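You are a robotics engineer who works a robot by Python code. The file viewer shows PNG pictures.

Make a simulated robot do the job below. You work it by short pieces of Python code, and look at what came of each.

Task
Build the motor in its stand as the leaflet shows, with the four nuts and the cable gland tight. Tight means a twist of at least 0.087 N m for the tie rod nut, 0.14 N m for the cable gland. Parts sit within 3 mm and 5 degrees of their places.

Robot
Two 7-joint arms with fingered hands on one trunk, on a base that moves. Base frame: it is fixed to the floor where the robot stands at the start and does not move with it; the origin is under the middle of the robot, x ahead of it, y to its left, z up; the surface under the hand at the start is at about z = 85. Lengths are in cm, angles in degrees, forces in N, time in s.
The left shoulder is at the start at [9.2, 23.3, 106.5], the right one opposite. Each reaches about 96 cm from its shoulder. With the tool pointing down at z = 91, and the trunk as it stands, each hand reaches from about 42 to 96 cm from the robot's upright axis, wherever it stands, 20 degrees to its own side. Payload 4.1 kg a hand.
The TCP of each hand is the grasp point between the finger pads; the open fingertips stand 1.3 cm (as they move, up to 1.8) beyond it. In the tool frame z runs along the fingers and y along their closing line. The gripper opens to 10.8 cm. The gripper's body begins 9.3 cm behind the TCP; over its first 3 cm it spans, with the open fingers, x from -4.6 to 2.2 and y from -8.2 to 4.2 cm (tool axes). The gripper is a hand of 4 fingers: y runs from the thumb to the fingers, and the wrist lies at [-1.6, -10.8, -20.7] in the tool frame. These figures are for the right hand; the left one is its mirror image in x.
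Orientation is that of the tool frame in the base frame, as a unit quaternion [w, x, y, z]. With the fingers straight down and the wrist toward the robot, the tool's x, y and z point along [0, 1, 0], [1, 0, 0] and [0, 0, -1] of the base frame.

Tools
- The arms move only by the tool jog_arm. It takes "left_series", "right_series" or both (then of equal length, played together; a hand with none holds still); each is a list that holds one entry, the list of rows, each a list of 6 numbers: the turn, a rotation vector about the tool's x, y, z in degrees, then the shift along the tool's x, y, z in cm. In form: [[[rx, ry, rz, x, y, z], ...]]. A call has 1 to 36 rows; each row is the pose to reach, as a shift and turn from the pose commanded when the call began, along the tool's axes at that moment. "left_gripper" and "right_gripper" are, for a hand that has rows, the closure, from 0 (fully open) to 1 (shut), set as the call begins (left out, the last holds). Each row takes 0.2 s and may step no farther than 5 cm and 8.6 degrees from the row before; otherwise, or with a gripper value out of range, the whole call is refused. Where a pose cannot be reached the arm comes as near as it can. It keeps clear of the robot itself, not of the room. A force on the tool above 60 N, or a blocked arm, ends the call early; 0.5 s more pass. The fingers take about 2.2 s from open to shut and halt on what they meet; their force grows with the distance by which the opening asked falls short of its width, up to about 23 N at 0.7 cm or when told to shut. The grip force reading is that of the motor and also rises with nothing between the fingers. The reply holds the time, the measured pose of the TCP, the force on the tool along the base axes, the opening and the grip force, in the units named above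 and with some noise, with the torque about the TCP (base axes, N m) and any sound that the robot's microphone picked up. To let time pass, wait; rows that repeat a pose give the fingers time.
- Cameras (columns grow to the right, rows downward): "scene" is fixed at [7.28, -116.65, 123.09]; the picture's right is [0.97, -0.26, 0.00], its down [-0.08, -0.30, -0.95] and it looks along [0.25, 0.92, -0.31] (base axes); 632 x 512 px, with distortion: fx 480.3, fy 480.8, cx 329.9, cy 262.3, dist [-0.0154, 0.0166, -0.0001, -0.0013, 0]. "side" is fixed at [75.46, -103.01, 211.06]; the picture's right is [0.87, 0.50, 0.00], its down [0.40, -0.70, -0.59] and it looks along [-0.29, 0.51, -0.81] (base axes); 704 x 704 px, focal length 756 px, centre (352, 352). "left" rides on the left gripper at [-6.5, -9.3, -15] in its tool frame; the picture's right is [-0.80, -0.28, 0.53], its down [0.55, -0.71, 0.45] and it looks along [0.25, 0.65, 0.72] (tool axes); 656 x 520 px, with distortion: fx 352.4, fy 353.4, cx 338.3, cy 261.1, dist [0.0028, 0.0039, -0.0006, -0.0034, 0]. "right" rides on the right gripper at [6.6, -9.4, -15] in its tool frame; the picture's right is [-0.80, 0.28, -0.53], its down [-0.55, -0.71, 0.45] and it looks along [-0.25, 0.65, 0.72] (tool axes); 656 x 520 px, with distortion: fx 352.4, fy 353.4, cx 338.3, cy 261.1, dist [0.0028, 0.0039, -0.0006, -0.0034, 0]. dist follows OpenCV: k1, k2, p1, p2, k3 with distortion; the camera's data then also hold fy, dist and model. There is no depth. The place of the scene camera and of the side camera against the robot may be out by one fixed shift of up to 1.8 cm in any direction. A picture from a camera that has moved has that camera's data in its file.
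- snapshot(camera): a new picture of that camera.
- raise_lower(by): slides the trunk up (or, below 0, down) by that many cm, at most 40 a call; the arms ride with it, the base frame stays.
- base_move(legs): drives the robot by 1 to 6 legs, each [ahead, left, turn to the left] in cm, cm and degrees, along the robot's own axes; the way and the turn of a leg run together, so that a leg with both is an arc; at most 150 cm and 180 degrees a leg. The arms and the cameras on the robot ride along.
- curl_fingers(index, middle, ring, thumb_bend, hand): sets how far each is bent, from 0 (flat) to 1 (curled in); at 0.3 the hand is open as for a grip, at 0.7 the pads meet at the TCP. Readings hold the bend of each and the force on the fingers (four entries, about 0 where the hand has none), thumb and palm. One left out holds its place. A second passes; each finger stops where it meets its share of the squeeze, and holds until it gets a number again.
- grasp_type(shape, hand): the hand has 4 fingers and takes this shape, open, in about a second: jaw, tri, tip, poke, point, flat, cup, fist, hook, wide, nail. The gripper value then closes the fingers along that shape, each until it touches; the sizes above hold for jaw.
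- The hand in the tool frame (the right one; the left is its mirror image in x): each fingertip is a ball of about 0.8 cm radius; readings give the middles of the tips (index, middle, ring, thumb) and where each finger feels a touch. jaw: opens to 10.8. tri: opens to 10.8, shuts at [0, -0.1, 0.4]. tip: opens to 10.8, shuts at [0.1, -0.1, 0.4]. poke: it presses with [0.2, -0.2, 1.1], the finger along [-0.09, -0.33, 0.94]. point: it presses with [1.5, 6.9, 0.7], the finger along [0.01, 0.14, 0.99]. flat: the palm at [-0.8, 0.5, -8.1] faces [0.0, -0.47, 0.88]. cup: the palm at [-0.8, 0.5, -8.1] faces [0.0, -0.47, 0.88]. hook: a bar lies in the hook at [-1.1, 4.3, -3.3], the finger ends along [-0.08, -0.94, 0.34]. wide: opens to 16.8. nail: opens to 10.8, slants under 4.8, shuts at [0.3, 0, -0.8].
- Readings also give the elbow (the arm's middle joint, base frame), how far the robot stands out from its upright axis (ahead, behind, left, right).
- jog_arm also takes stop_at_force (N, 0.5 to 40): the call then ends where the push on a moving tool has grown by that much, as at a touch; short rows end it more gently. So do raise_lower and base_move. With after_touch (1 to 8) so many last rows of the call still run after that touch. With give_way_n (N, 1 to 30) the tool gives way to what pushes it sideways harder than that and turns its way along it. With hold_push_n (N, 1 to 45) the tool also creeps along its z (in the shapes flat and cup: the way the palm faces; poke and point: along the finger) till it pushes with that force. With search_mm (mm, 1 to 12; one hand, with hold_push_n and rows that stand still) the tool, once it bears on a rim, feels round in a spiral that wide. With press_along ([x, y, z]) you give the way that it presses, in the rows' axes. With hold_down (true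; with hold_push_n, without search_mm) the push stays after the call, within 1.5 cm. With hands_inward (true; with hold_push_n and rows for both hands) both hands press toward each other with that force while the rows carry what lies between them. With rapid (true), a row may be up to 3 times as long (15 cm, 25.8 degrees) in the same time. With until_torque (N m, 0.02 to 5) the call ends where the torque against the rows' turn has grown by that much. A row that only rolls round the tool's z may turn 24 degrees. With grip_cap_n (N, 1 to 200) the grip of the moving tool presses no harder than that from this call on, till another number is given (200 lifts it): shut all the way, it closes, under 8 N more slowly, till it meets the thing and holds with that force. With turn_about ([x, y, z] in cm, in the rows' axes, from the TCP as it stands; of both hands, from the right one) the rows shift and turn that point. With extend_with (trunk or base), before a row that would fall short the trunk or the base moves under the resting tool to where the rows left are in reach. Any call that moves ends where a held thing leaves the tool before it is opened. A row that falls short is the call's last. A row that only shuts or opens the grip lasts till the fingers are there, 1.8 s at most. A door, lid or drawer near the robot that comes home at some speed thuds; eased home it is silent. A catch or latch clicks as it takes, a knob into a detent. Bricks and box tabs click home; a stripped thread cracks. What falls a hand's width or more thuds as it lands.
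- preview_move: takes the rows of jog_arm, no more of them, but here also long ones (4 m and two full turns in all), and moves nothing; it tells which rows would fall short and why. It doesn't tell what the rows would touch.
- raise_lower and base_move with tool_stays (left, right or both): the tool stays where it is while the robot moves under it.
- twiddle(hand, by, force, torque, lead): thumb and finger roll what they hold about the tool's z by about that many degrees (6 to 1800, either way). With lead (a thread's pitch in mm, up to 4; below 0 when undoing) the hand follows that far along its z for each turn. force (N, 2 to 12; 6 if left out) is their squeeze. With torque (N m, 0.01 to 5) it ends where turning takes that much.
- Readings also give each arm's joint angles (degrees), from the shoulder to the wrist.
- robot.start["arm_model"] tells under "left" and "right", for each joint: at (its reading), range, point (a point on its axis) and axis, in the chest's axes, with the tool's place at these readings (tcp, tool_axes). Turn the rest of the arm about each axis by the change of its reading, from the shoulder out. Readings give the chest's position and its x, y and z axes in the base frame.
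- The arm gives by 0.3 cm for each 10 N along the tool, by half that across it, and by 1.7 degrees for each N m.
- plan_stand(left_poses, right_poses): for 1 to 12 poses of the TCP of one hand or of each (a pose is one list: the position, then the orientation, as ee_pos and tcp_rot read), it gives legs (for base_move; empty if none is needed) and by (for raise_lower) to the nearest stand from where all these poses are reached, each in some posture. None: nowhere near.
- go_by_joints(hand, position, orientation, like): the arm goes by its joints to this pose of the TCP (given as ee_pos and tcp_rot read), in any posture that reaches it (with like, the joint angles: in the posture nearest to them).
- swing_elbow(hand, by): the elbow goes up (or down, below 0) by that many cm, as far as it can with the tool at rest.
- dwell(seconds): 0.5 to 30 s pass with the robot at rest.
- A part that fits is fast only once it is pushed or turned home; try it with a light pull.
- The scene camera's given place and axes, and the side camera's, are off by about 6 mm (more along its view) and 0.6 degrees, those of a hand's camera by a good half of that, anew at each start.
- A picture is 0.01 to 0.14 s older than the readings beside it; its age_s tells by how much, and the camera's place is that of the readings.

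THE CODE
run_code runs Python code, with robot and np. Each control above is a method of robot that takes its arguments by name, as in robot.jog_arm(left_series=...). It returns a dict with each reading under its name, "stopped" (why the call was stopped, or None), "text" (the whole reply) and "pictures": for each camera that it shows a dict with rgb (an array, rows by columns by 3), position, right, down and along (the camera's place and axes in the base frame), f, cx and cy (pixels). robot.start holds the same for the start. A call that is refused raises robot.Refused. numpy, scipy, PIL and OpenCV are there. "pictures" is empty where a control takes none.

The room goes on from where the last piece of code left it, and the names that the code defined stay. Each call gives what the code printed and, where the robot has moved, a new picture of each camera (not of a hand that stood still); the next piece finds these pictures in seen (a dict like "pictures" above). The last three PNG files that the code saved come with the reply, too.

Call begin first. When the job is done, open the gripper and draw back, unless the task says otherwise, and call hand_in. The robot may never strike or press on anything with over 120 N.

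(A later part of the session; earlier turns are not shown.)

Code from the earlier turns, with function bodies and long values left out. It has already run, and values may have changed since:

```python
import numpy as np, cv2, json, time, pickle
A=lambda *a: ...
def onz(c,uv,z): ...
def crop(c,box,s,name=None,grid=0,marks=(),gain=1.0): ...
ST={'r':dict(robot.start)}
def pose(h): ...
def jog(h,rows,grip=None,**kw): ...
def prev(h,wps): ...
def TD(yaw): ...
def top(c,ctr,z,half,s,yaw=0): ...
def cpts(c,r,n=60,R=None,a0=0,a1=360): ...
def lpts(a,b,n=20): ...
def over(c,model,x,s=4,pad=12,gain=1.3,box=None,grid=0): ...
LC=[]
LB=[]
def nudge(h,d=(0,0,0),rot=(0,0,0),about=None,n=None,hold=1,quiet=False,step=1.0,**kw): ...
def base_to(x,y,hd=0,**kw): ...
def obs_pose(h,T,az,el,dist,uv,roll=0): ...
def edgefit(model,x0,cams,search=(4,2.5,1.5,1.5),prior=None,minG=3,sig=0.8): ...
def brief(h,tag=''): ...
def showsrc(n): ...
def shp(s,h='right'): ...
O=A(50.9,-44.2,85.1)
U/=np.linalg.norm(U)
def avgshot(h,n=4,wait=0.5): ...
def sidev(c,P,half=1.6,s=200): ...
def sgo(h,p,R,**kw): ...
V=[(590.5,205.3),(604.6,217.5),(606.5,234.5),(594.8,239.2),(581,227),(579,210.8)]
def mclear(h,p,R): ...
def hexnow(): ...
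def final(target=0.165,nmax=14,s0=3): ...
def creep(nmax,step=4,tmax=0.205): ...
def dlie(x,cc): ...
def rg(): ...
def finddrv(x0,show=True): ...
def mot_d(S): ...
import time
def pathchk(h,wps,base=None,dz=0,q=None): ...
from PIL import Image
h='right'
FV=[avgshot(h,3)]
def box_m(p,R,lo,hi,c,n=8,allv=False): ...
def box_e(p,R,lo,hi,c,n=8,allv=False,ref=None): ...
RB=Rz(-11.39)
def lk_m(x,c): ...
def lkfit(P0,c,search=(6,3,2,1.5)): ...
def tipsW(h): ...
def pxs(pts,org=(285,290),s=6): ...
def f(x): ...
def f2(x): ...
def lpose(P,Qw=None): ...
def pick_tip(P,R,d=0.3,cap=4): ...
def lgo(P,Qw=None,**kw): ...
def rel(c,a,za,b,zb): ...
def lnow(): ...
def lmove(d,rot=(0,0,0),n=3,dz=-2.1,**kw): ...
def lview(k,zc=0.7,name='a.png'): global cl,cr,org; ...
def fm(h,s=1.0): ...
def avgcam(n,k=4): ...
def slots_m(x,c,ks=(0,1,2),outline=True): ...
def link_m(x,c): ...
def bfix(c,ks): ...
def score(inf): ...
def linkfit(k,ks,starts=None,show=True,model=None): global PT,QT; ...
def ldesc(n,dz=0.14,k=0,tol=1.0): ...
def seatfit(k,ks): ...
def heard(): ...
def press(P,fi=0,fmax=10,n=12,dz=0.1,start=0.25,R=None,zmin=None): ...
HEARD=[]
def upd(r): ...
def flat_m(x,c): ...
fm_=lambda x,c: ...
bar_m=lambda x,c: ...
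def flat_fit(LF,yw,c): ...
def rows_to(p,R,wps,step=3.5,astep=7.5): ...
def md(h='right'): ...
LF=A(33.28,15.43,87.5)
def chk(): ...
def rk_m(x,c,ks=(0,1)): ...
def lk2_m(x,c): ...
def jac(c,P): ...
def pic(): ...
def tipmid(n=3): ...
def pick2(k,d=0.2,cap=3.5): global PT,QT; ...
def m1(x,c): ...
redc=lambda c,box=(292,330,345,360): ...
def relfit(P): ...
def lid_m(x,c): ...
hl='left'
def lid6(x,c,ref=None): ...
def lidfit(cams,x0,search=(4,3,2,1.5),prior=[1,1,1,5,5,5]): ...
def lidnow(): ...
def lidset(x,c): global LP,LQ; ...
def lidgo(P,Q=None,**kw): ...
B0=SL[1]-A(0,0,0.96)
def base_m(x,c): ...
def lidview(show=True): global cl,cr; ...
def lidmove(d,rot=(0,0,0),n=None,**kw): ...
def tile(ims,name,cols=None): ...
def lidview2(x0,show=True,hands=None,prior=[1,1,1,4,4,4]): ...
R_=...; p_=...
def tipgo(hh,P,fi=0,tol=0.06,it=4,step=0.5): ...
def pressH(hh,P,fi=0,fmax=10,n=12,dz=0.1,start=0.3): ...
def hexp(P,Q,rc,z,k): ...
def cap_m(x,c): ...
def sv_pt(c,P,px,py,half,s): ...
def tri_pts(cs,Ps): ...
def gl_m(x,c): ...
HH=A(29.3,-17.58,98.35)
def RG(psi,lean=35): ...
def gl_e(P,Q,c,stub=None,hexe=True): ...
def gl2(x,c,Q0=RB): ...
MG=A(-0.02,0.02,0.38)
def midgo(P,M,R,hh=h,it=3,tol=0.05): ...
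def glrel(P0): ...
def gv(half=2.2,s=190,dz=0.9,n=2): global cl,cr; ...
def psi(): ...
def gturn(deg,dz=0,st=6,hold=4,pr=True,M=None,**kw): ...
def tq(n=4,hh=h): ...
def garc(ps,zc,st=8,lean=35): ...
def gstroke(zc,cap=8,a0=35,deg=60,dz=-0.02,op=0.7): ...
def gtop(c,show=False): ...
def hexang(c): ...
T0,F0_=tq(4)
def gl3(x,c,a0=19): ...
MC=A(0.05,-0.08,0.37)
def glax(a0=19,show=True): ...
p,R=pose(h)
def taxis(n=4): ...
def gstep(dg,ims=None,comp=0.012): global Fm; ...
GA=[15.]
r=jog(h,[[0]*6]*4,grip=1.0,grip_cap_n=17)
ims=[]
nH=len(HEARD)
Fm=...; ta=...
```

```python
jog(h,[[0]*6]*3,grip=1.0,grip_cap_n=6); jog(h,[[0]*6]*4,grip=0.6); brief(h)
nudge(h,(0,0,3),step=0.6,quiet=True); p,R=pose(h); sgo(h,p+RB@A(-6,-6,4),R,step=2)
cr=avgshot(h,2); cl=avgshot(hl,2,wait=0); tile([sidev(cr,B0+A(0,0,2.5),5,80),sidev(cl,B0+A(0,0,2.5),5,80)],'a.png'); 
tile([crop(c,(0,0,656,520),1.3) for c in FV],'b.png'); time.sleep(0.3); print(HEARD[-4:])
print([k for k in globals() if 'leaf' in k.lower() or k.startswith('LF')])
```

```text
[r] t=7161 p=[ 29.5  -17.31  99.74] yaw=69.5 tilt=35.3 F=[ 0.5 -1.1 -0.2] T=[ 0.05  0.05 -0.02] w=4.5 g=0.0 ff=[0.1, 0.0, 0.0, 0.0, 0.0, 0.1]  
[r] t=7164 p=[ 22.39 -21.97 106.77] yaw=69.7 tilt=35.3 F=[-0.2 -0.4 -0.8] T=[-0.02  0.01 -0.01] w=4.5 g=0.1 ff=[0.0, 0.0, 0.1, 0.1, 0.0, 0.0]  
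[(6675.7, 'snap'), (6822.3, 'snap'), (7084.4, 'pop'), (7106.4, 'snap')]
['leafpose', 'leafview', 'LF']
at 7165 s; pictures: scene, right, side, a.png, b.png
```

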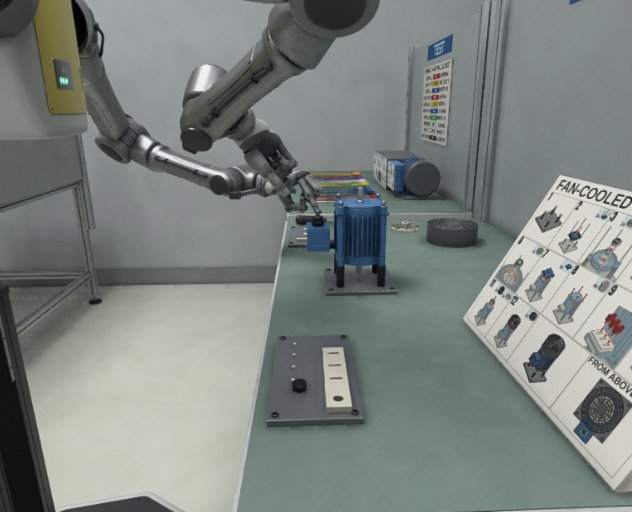

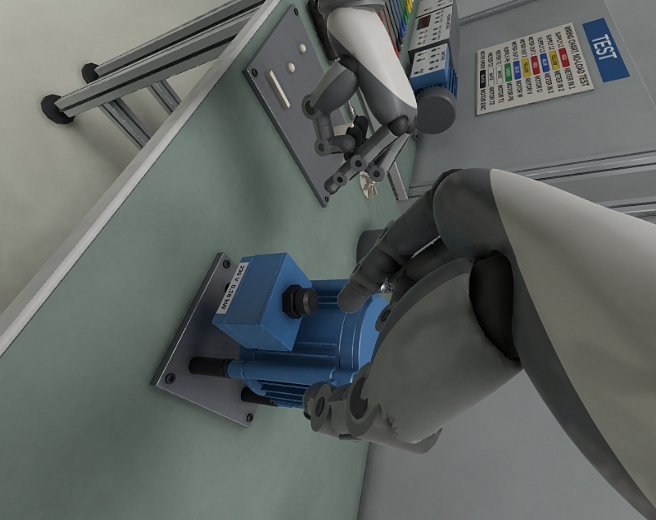

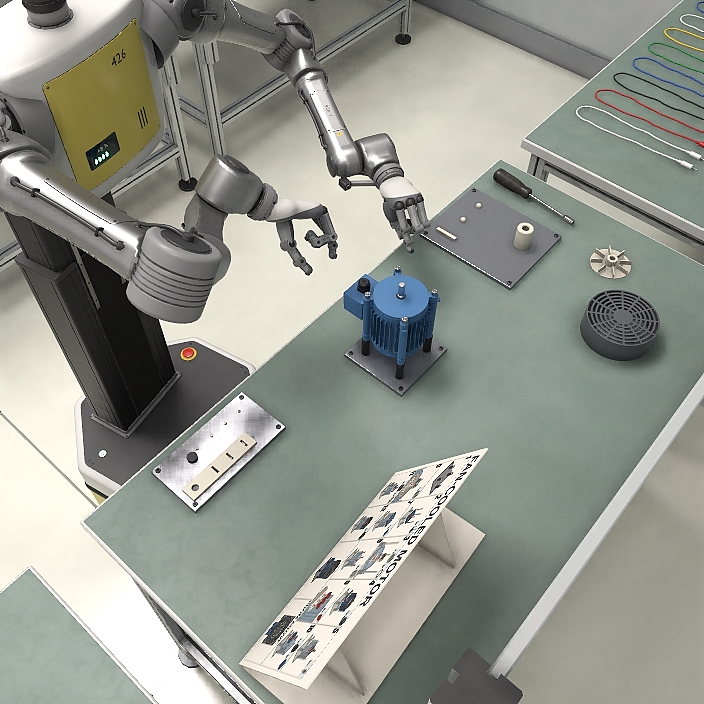

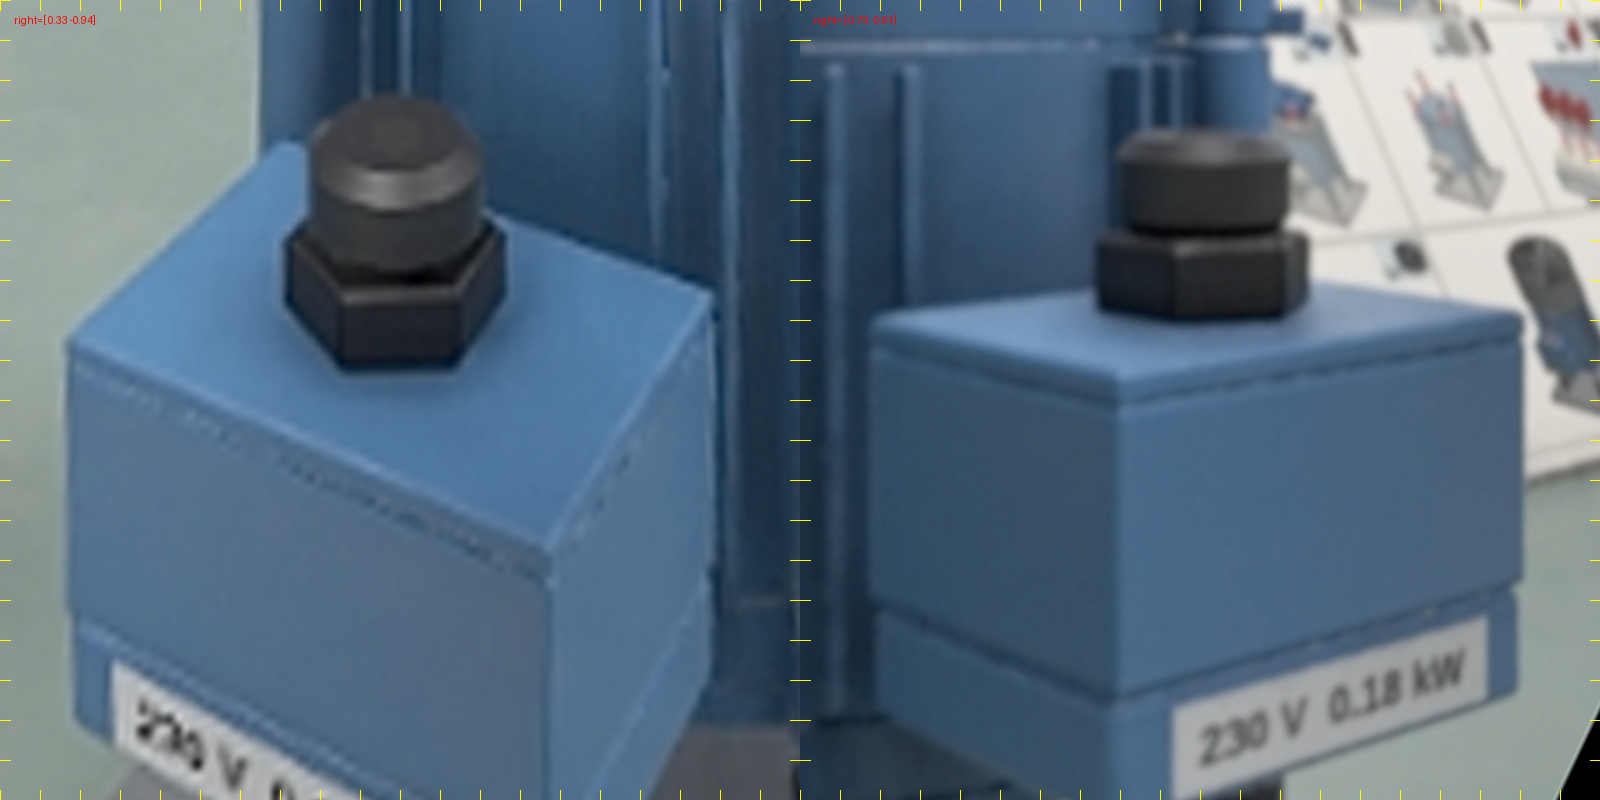

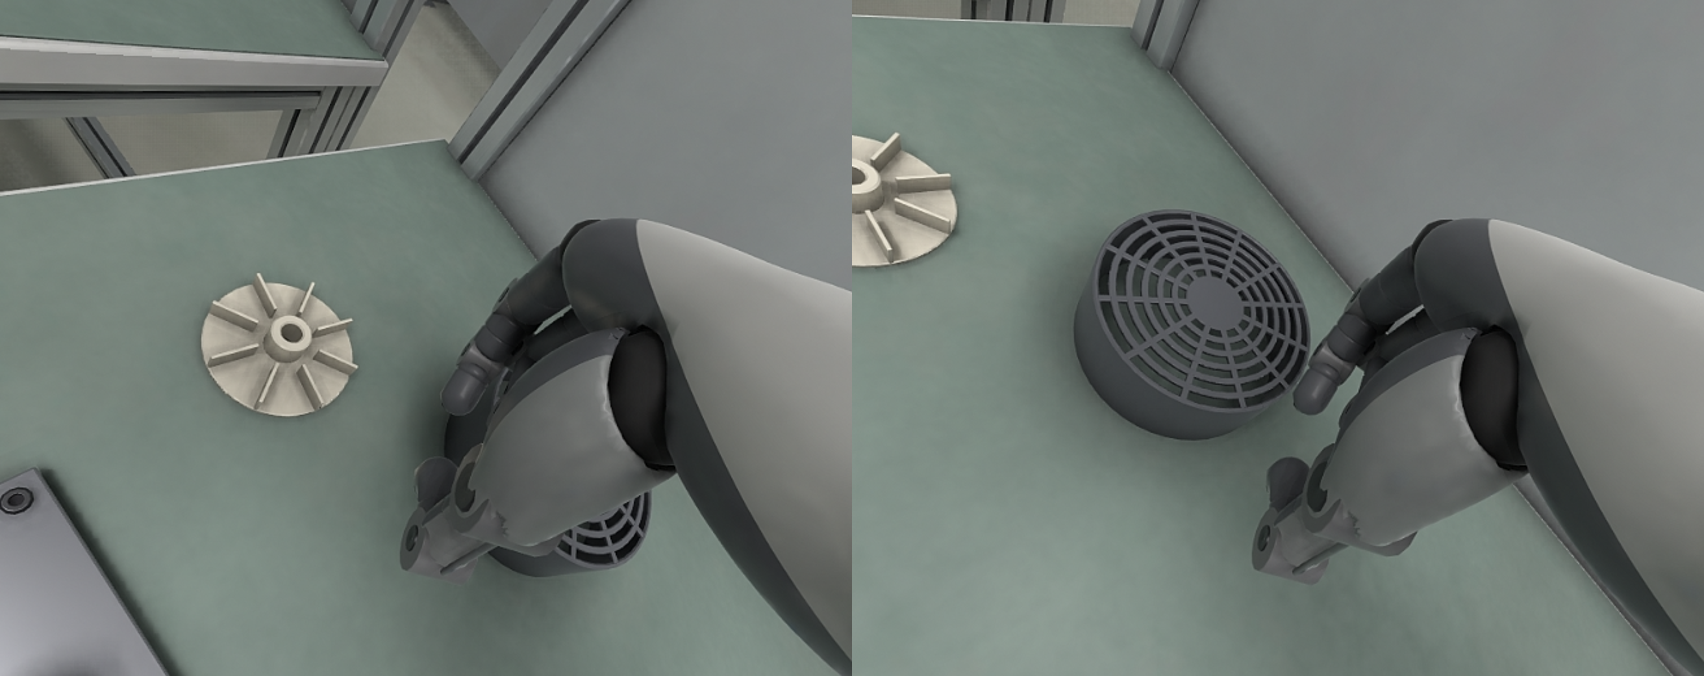

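```python
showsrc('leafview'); print(type(LF), len(LF) if hasattr(LF,'__len__') else '')
import os,glob; print(sorted(glob.glob('*.png'))[:60])
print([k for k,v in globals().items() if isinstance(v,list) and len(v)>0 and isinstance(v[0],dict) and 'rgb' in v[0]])
def fan_m(x,c):
    P=A(x[:2].tolist()+[85.15]); az=np.degrees(np.arctan2(c['position'][1]-27,c['position'][0]-67.5))
    return [cpts(P,x[2],30,a0=az-100,a1=az+100),cpts(P+A(0,0,x[3]),x[4],24),cpts(P+A(0,0,x[3]),x[5],16)]
P1=onz(FV[0],(278/1.3,349/1.3),85.3); print(P1)
xf,inf=edgefit(fan_m,A(P1[0],P1[1],4.8,1.9,1.2,0.62),FV[:1],search=(6,4,3,2)); print(xf.round(2),inf)
def cowl_m(x,c):
    P=A(x[:2].tolist()+[85.1]); az=np.degrees(np.arctan2(c['position'][1]-9,c['position'][0]-76))
    return [cpts(P,x[2],30,a0=az-70,a1=az+70),cpts(P+A(0,0,x[3]),x[2],40),cpts(P+A(0,0,x[3]),x[4],16)]
P2=onz(FV[1],((1214-852)/1.3,302/1.3),90); print(P2)
xw,inf=edgefit(cowl_m,A(P2[0],P2[1],7.5,5,1.8),FV[1:],search=(10,6,4,3,2)); print(xw.round(2),inf)
tile([over(FV[0],fan_m,xf,6,pad=10),over(FV[1],cowl_m,xw,4,pad=10)],'a.png'); time.sleep(0.3)
```

```text
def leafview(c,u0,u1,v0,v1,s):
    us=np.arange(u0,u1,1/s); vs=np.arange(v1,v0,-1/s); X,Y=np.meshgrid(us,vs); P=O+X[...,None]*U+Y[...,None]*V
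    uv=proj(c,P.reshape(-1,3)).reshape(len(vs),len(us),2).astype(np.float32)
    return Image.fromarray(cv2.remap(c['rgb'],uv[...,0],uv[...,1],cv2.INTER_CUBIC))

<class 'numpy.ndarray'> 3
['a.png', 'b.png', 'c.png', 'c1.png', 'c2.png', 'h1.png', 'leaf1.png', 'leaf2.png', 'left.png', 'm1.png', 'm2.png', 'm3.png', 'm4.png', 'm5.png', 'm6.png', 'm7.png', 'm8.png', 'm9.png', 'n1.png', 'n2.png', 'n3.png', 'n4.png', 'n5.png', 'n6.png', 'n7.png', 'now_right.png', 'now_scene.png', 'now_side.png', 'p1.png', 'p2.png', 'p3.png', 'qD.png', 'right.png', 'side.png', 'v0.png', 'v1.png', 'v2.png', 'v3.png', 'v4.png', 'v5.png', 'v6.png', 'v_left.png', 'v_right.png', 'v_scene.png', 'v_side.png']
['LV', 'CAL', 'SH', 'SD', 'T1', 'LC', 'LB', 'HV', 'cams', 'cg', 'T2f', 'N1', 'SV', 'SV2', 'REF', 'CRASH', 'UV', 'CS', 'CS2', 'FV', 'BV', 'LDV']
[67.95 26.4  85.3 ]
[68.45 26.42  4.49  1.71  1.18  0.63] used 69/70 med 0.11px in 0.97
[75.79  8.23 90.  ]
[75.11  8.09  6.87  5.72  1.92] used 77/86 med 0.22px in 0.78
at 7165 s; pictures: a.png
```

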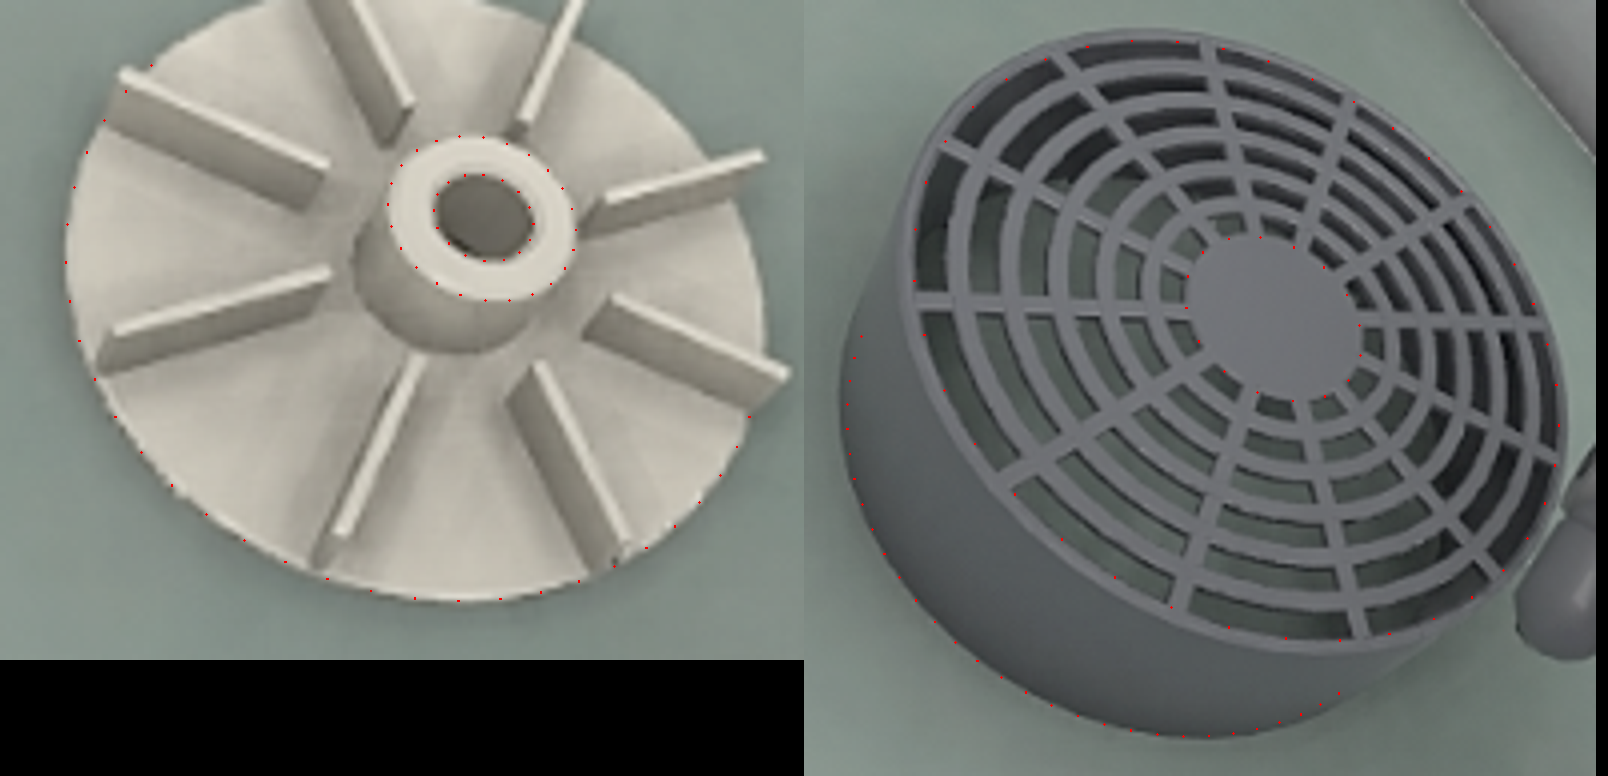

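View /tmp/leaf2.png

```text
The path /tmp/leaf2.png does not exist. Please provide a valid path.
```

```python
print(os.getcwd(),len(LC),len(LB))
for f in ['leaf1.png','leaf2.png']: print(f,Image.open(f).size)
print(O,U,V)
tile([crop(c,(0,0,656,520),0.9) for c in LC+LB],'a.png',3); time.sleep(0.3)
Image.open('leaf2.png').save('b.png'); time.sleep(0.3)
```

```text
/workdir/runs/start0 7 7
leaf1.png (1890, 1440)
leaf2.png (1890, 1440)
[ 50.9 -44.2  85.1] [-0.13 -0.99  0.  ] [(590.5, 205.3), (604.6, 217.5), (606.5, 234.5), (594.8, 239.2), (581, 227), (579, 210.8)]
at 7165 s; pictures: a.png, b.png
```

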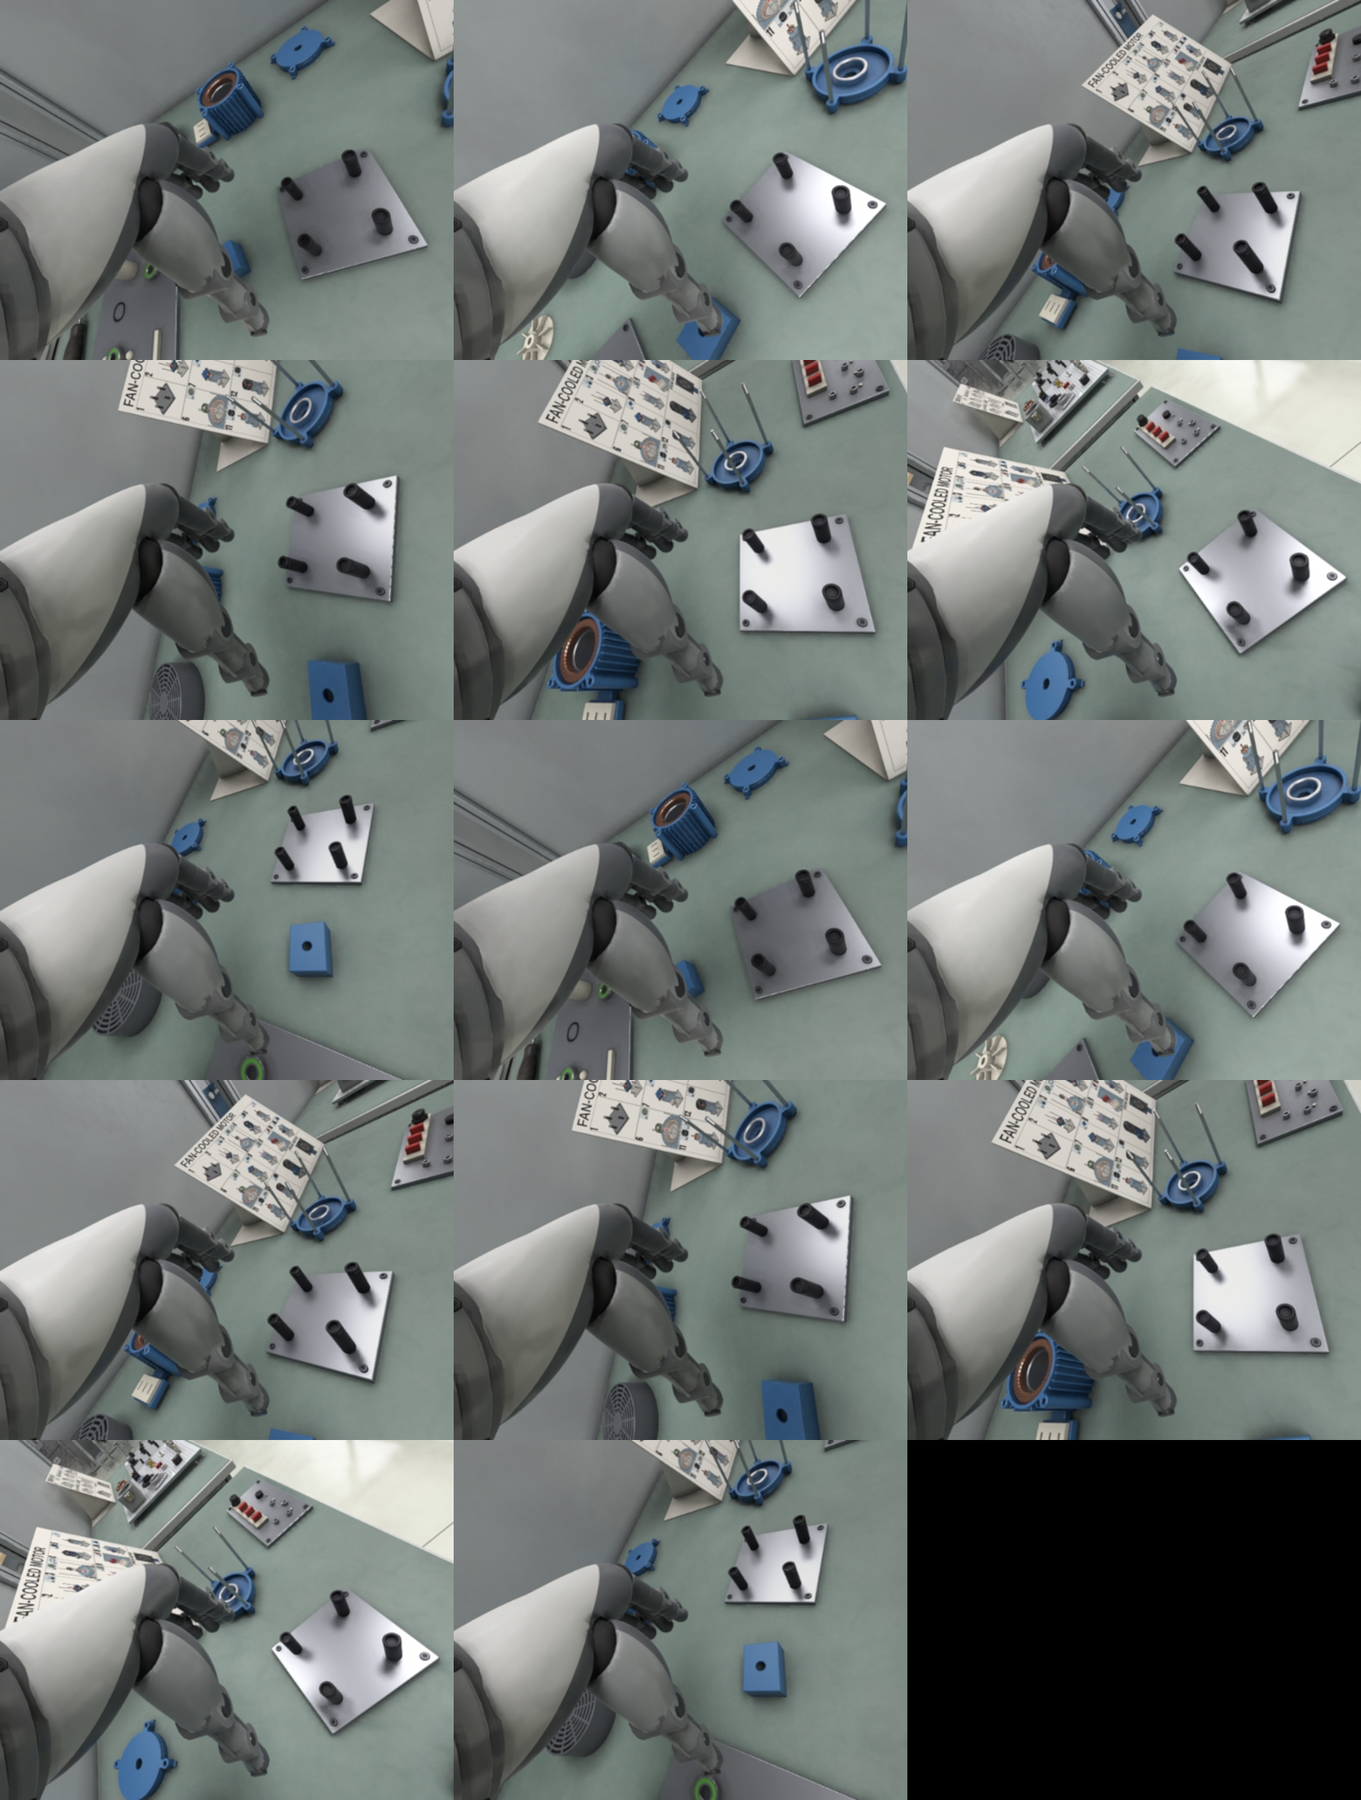

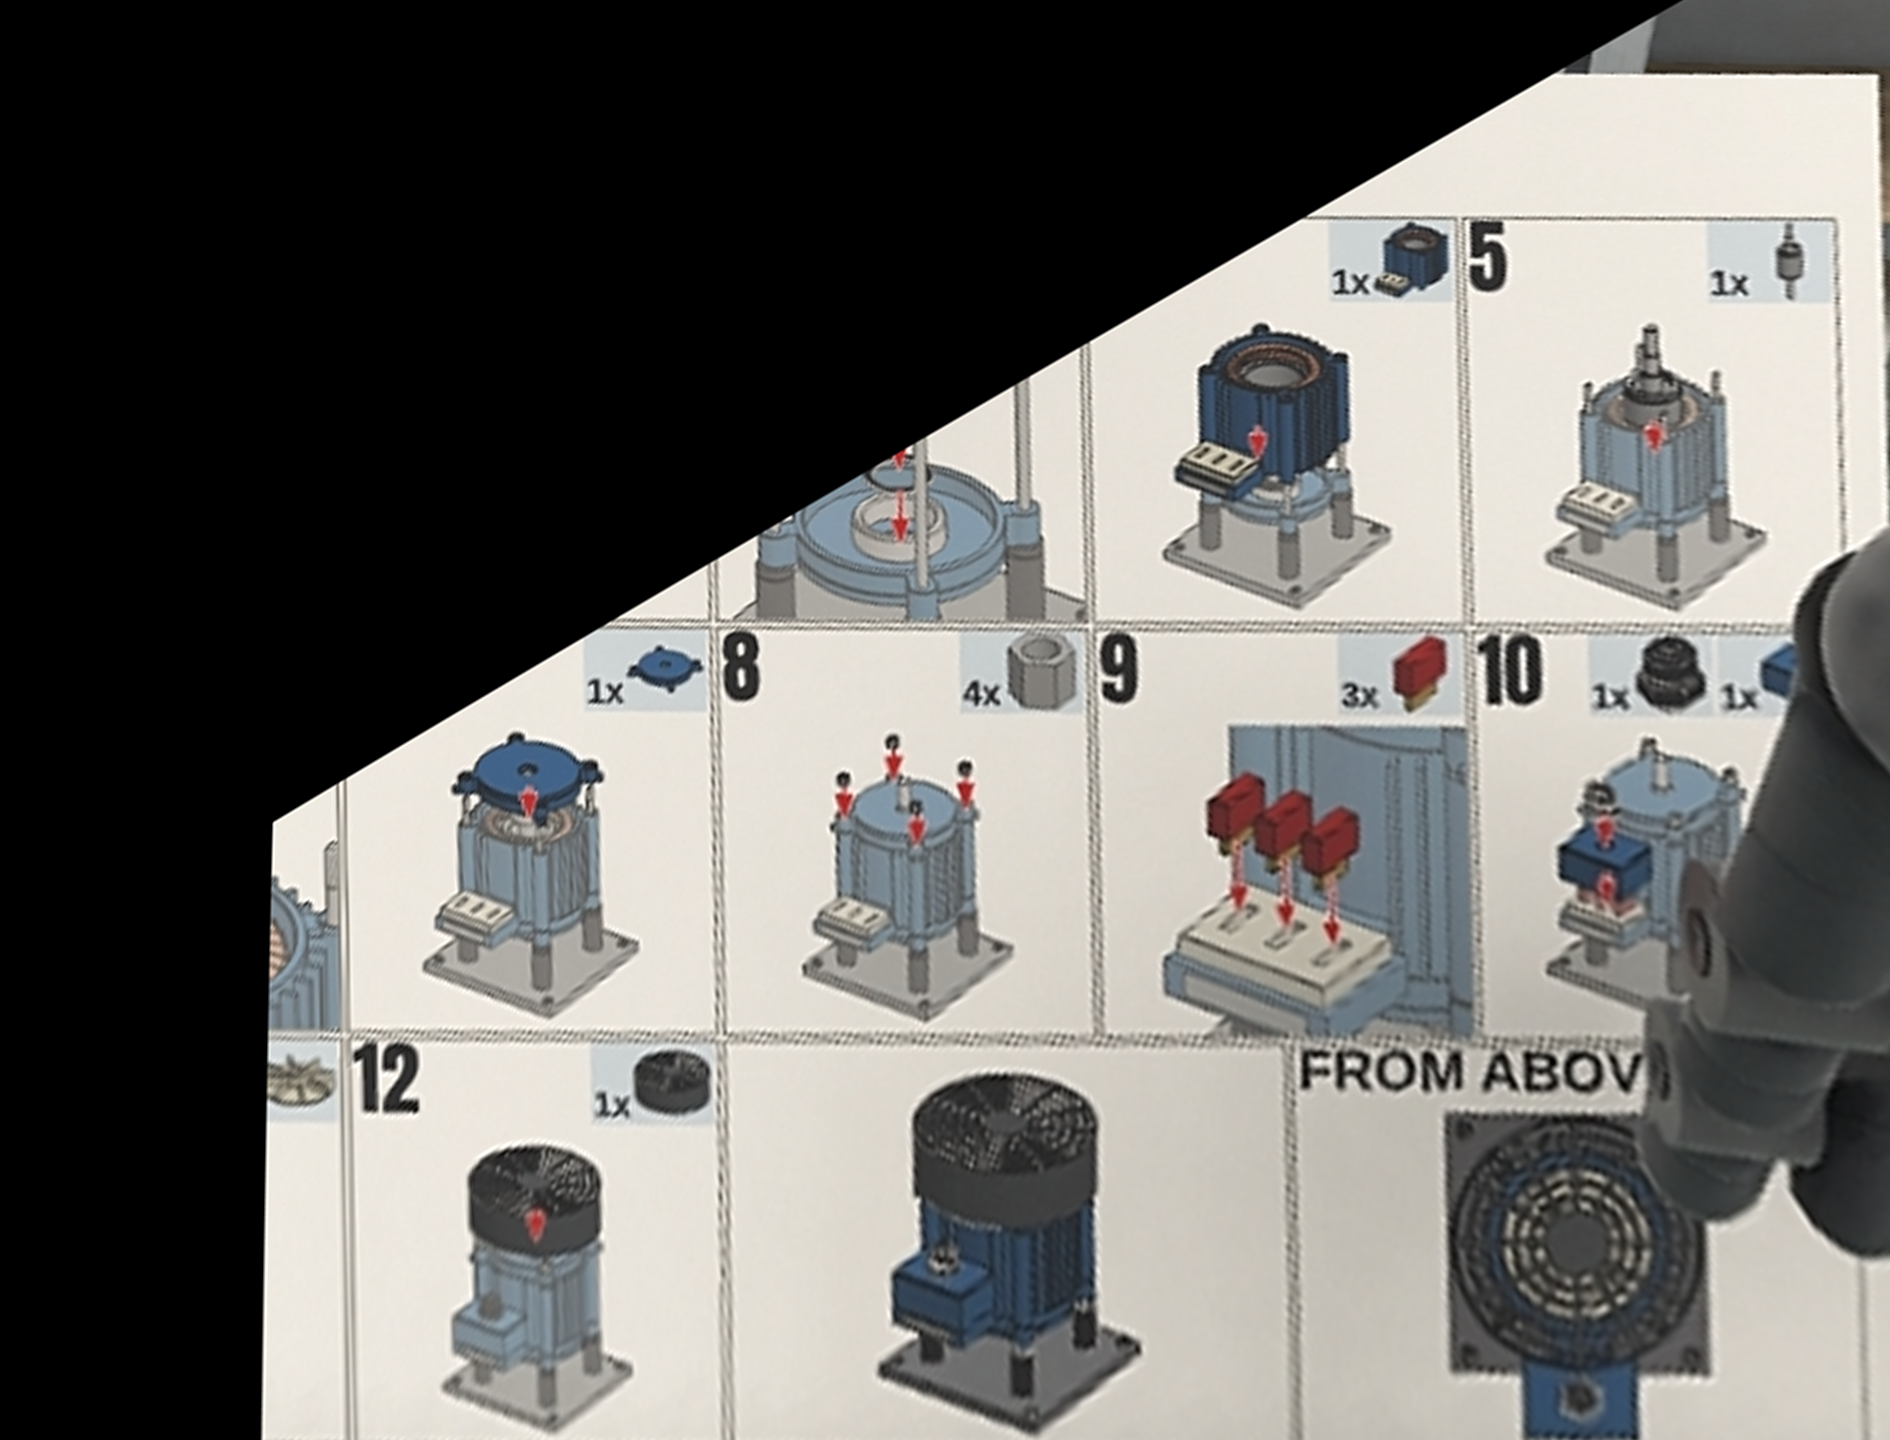

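```python
p,R=pose(hl); sgo(hl,p+A(-4,4,9),R,step=2.5,quiet=True)
sgo(hl,A(30,3,110),TD(-20),step=3); shp('tip',hl); jog(hl,[[0]*6]*3,grip=0.62,grip_cap_n=5)
p,R=pose(h); sgo(h,A(16,-45,108),RG(-30,20),step=3); print(ST['r'][h+'_joint angles'],ST['r'][hl+'_joint angles'])
base_to(-25,2); base_to(-7.5,2)
FP=A(68.45,26.42,85.12)
p_,R_=obs_pose(hl,FP+A(0,0,1),200,28,20,(500,260)); print(p_,prev(hl,[(p_,R_)])[:100],mclear(hl,p_,R_))
p2,R2=obs_pose(hl,FP+A(0,0,1),150,45,20,(500,260)); print(p2,prev(hl,[(p2,R2)])[:100],mclear(hl,p2,R2))
```

```text
[l] t=7168 p=[ 30.01   3.12 110.02] yaw=-19.7 tilt=0.2 F=[ 0.5 -0.8  0.4] T=[ 0.01  0.02 -0.01] w=0.0 g=0.0 ff=[0.1, 0.1, 0.1, 0.1, 0.1, 0.0]  
right hand would fall short: row 2 (row 2: the arm would meet the robot's body; short by 7.1 cm and 8.0 degrees; the last pose is in reach with the trunk moved by 5.0 cm; with extend_with the robot looks for a place from which the rows are in reach)
right fingertips at the last pose, as now bent (ba
Traceback (most recent call last):
  File "code798", line 3, in <module>
    p,R=pose(h); sgo(h,A(16,-45,108),RG(-30,20),step=3); print(ST['r'][h+'_joint angles'],ST['r'][hl+'_joint angles'])
                 ~~~^^^^^^^^^^^^^^^^^^^^^^^^^^^^^^^^^^^
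  File "code493", line 3, in sgo
    if 'every row is in reach' not in t: print(t[:300]); raise Short('preview')
                                                         ^^^^^^^^^^^^^^^^^^^^^^
Short: preview
at 7171 s; pictures: scene, left, side
```

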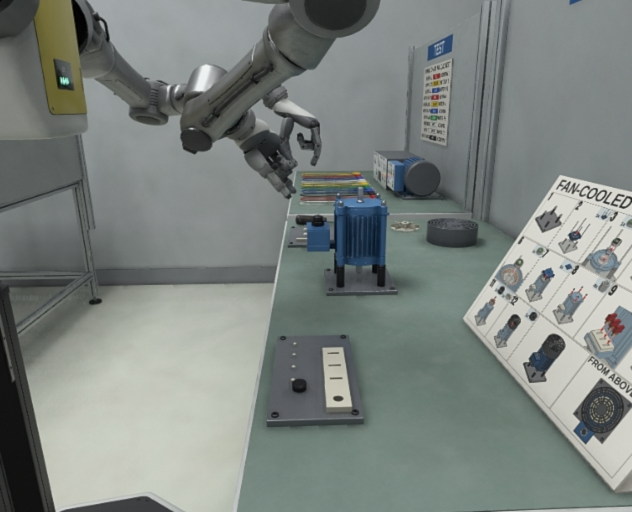

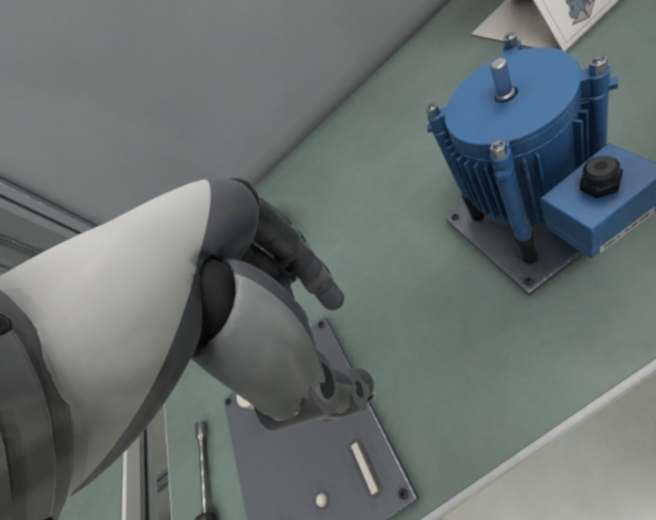

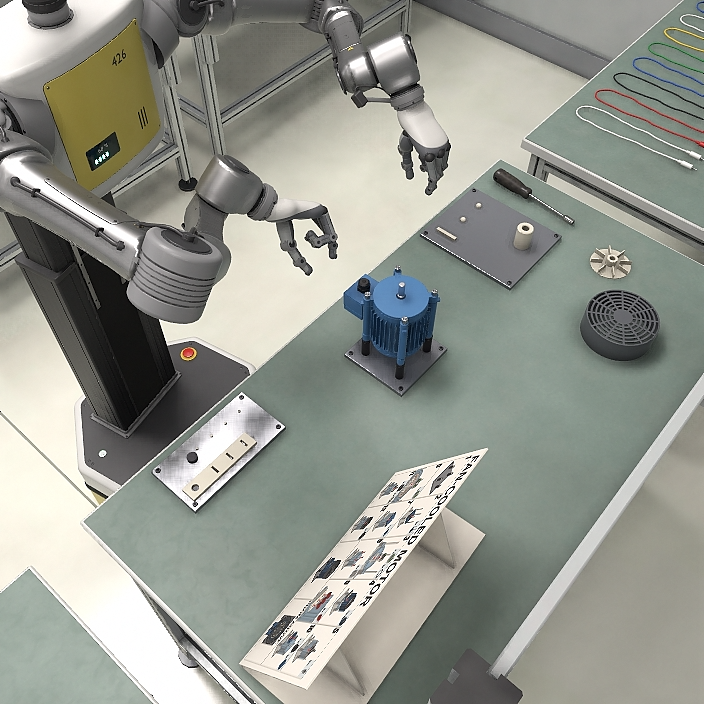

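```python
p,R=pose(h); sgo(h,A(24,-32,113),R,step=3); print(ST['r'][h+'_joint angles'],ST['r'][hl+'_joint angles'])
base_to(-25,2); base_to(-7.5,2)
FP=A(68.45,26.42,85.12)
p_,R_=obs_pose(hl,FP+A(0,0,1),200,28,20,(500,260)); print(p_,prev(hl,[(p_,R_)])[:100],mclear(hl,p_,R_))
p2,R2=obs_pose(hl,FP+A(0,0,1),150,45,20,(500,260)); print(p2,prev(hl,[(p2,R2)])[:100],mclear(hl,p2,R2))
```

```text
[r] t=7172 p=[ 23.86 -31.97 113.14] yaw=69.7 tilt=35.2 F=[ 0.4 -0.2  0.3] T=[ 0.03 -0.05 -0.03] w=4.5 g=0.1 ff=[0.1, 0.1, 0.1, 0.0, 0.1, 0.0]  
[91.2, 45.8, -112.5, 142.8, 9.8, -69.3, 61.9] [17.5, 67.8, -22.1, 131.1, 51.5, -68.7, 34.3]
base [-24.5, 1.97, 0.1] None 
base [-8.5, 2.22, 0.5] None 
[63.64 34.29 87.57] every row is in reach
left fingertips at the last pose, as now bent (base frame): [[65.9, 35.5, 88.7 (35.3, 84.8, 98.9)
[71.53 35.09 87.71] every row is in reach
left fingertips at the last pose, as now bent (base frame): [[74.2, 34.1, 88.0 (48.7, 85.6, 104.6)
at 7177 s; pictures: scene, right, left, side
```

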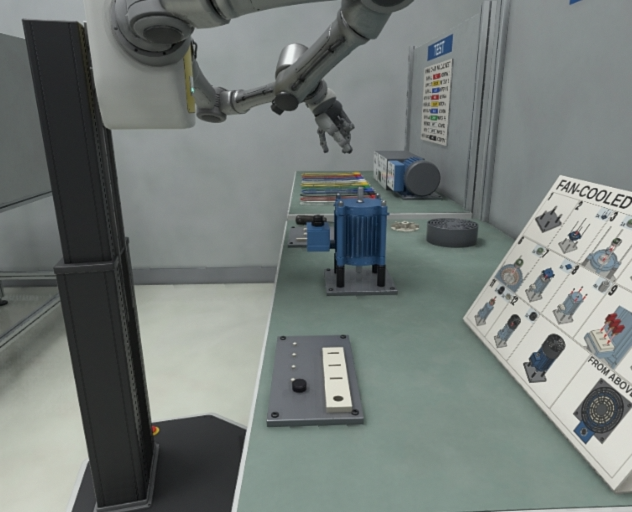

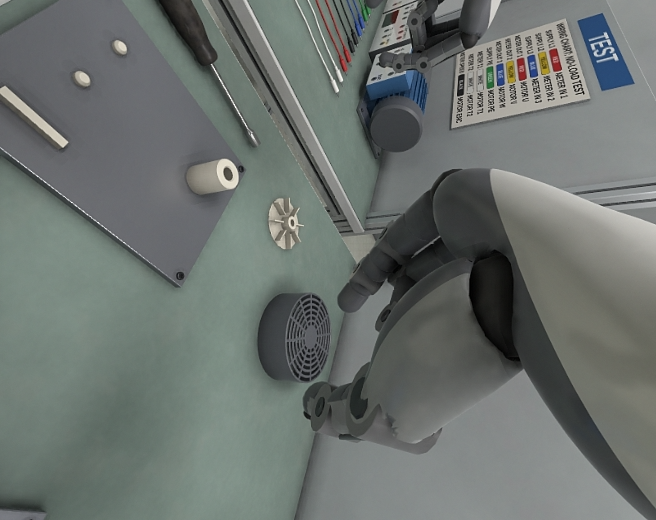

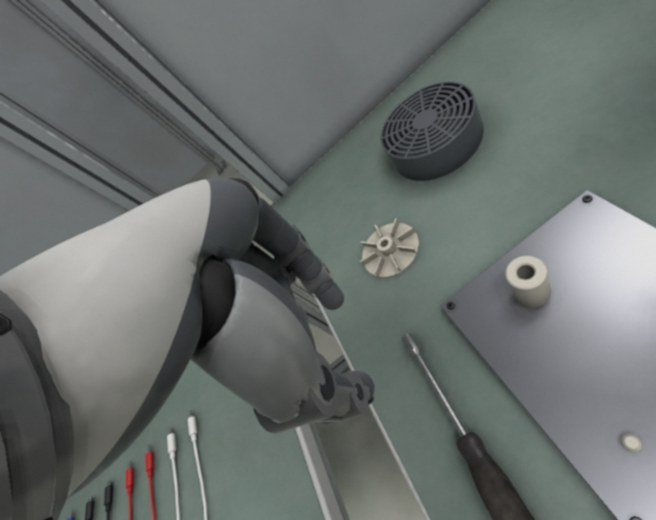

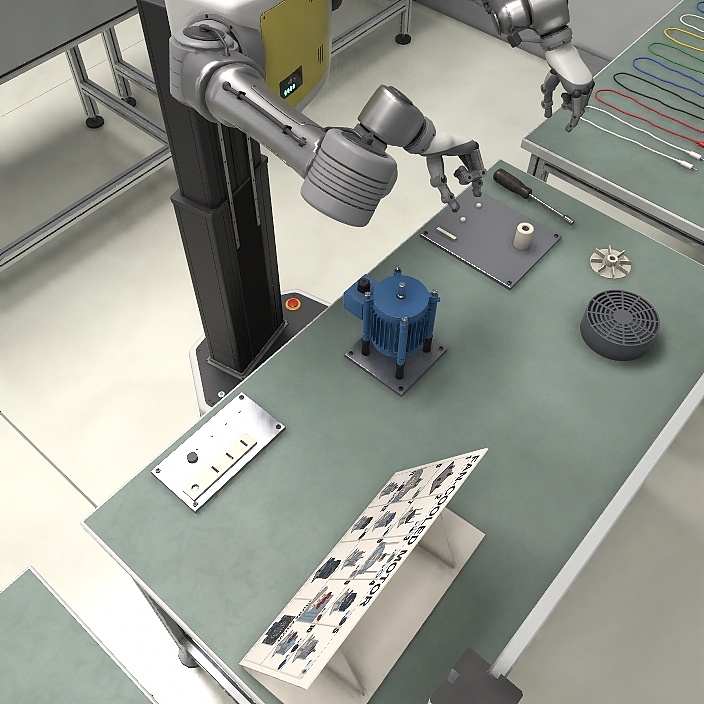

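```python
MLt=A(-0.02,0.0,0.38)
FNV=[]
for yw,off in ((-20,A(-1,3,6)),(-75,A(3,1,6))):
    sgo(hl,FP+off,TD(yw),step=3); FNV.append(avgshot(hl,3))
def fan2(x,c):
    P=A(x[:3]); az=np.degrees(np.arctan2(c['position'][1]-FP[1],c['position'][0]-FP[0]))
    return [cpts(P,x[3],30,a0=az-100,a1=az+100),cpts(P+A(0,0,x[4]),x[5],24),cpts(P+A(0,0,x[4]),x[6],16)]
xf,inf=edgefit(fan2,A(68.45,26.42,85.15,4.49,1.71,1.18,0.63),FNV,search=(8,6,4,3,2)); print(xf.round(2),inf)
tile([over(c,fan2,xf,5,pad=14) for c in FNV]+[top(c,xf[:2],86.3,5.5,70) for c in FNV],'a.png',2); time.sleep(0.3); print(ST['r'][hl+'_joint angles'],ST['r'][hl+'_fingertips'])
```

```text
[l] t=7180 p=[67.55 29.29 90.95] yaw=-19.8 tilt=0.3 F=[-0.1  0.3 -0.3] T=[-0.03 -0.04  0.  ] w=4.18 g=0.1 ff=[0.1, 0.0, 0.0, 0.0, 0.0, 0.0]  
left hand would fall short: row 3 (row 3: the arm is stretched; short by 0.9 cm and 11.0 degrees; the last pose is in reach with the trunk moved by -10.0 cm; with extend_with the robot looks for a place from which the rows are in reach)
left fingertips at the last pose, as now bent (base frame): [[7
Traceback (most recent call last):
  File "code800", line 4, in <module>
    sgo(hl,FP+off,TD(yw),step=3); FNV.append(avgshot(hl,3))
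    ~~~^^^^^^^^^^^^^^^^^^^^^^^^^
  File "code493", line 3, in sgo
    if 'every row is in reach' not in t: print(t[:300]); raise Short('preview')
                                                         ^^^^^^^^^^^^^^^^^^^^^^
Short: preview
at 7181 s; pictures: scene, left, side
```

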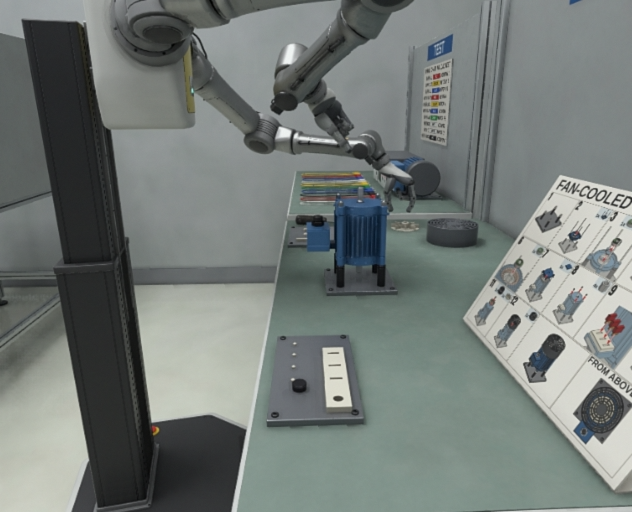

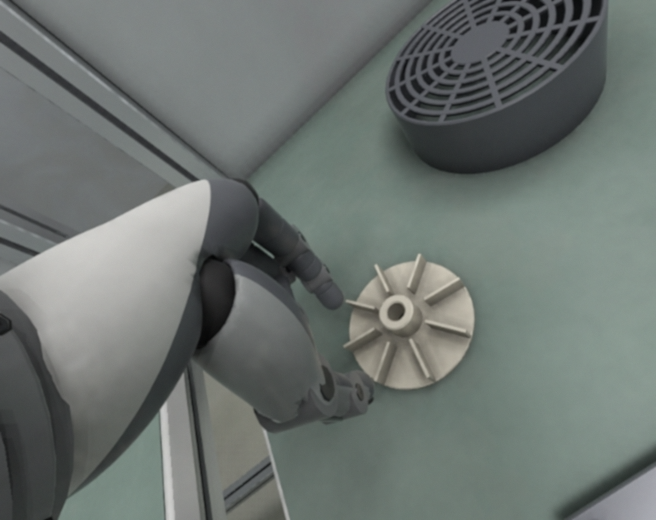

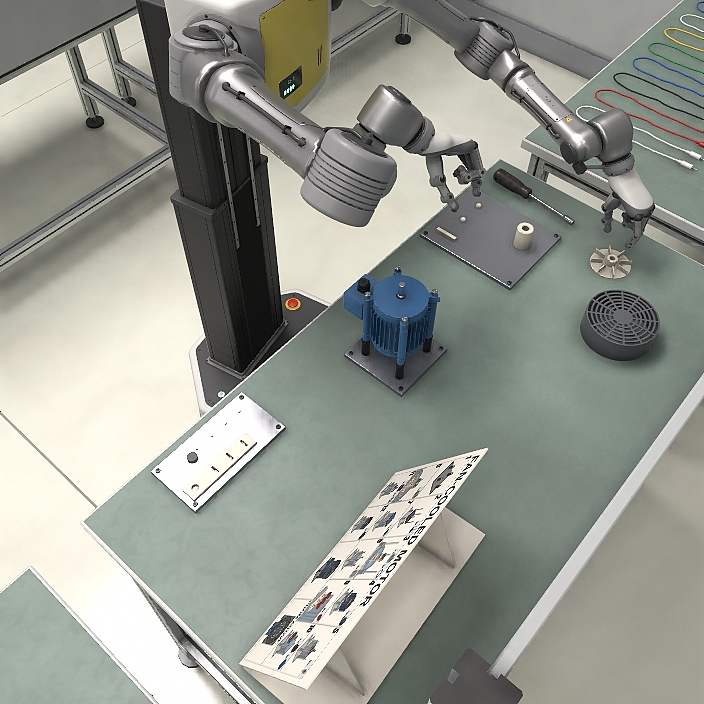

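```python
def fan2(x,c):
    P=A(x[:3]); az=np.degrees(np.arctan2(c['position'][1]-FP[1],c['position'][0]-FP[0]))
    return [cpts(P,x[3],30,a0=az-100,a1=az+100),cpts(P+A(0,0,x[4]),x[5],24),cpts(P+A(0,0,x[4]),x[6],16)]
xf,inf=edgefit(fan2,A(68.45,26.42,85.15,4.49,1.71,1.18,0.63),FNV,search=(8,6,4,3,2),prior=[3,3,.02,1,1,1,1]); print(xf.round(2),inf)
def fan3(x,c):
    L=[]
    for k in range(8):
        a=np.radians(x[0]+45*k); u=A(np.cos(a),np.sin(a),0); t=A(-u[1],u[0],0)
        for s in (-1,1): L.append(lpts(xf[:3]+u*2.1+s*x[3]*t+A(0,0,x[1]),xf[:3]+u*4.2+s*x[3]*t+A(0,0,x[2]),6))
    return L
tile([over(FNV[0],fan2,xf,6,pad=24),top(FNV[0],xf[:2],86.2,5.5,70),sidev(FNV[0],xf[:3]+A(0,0,1),5,80),top(FV[0],xf[:2],86.2,5.5,70)],'a.png',2); time.sleep(0.3); print(ST['r'][hl+'_joint angles'],ST['r'][hl+'_fingertips'],md(h),ST['r']['chest position'],ST['r'][h+'_elbow'])
```

```text
[68.44 26.42 85.15  4.52  1.69  1.2   0.62] used 70/70 med 0.12px in 0.97
[38.2, 36.8, -41.3, 75.8, 42.5, -50.4, 15.7] [[0.01, 2.79, 0.34], [0.92, -0.38, -5.11], [2.71, -0.73, -5.94], [0.22, -2.92, 0.35]] 18.8 [-7.58, 2.02, 137.19] [35.98, -36.64, 143.63]
at 7181 s; pictures: a.png
```

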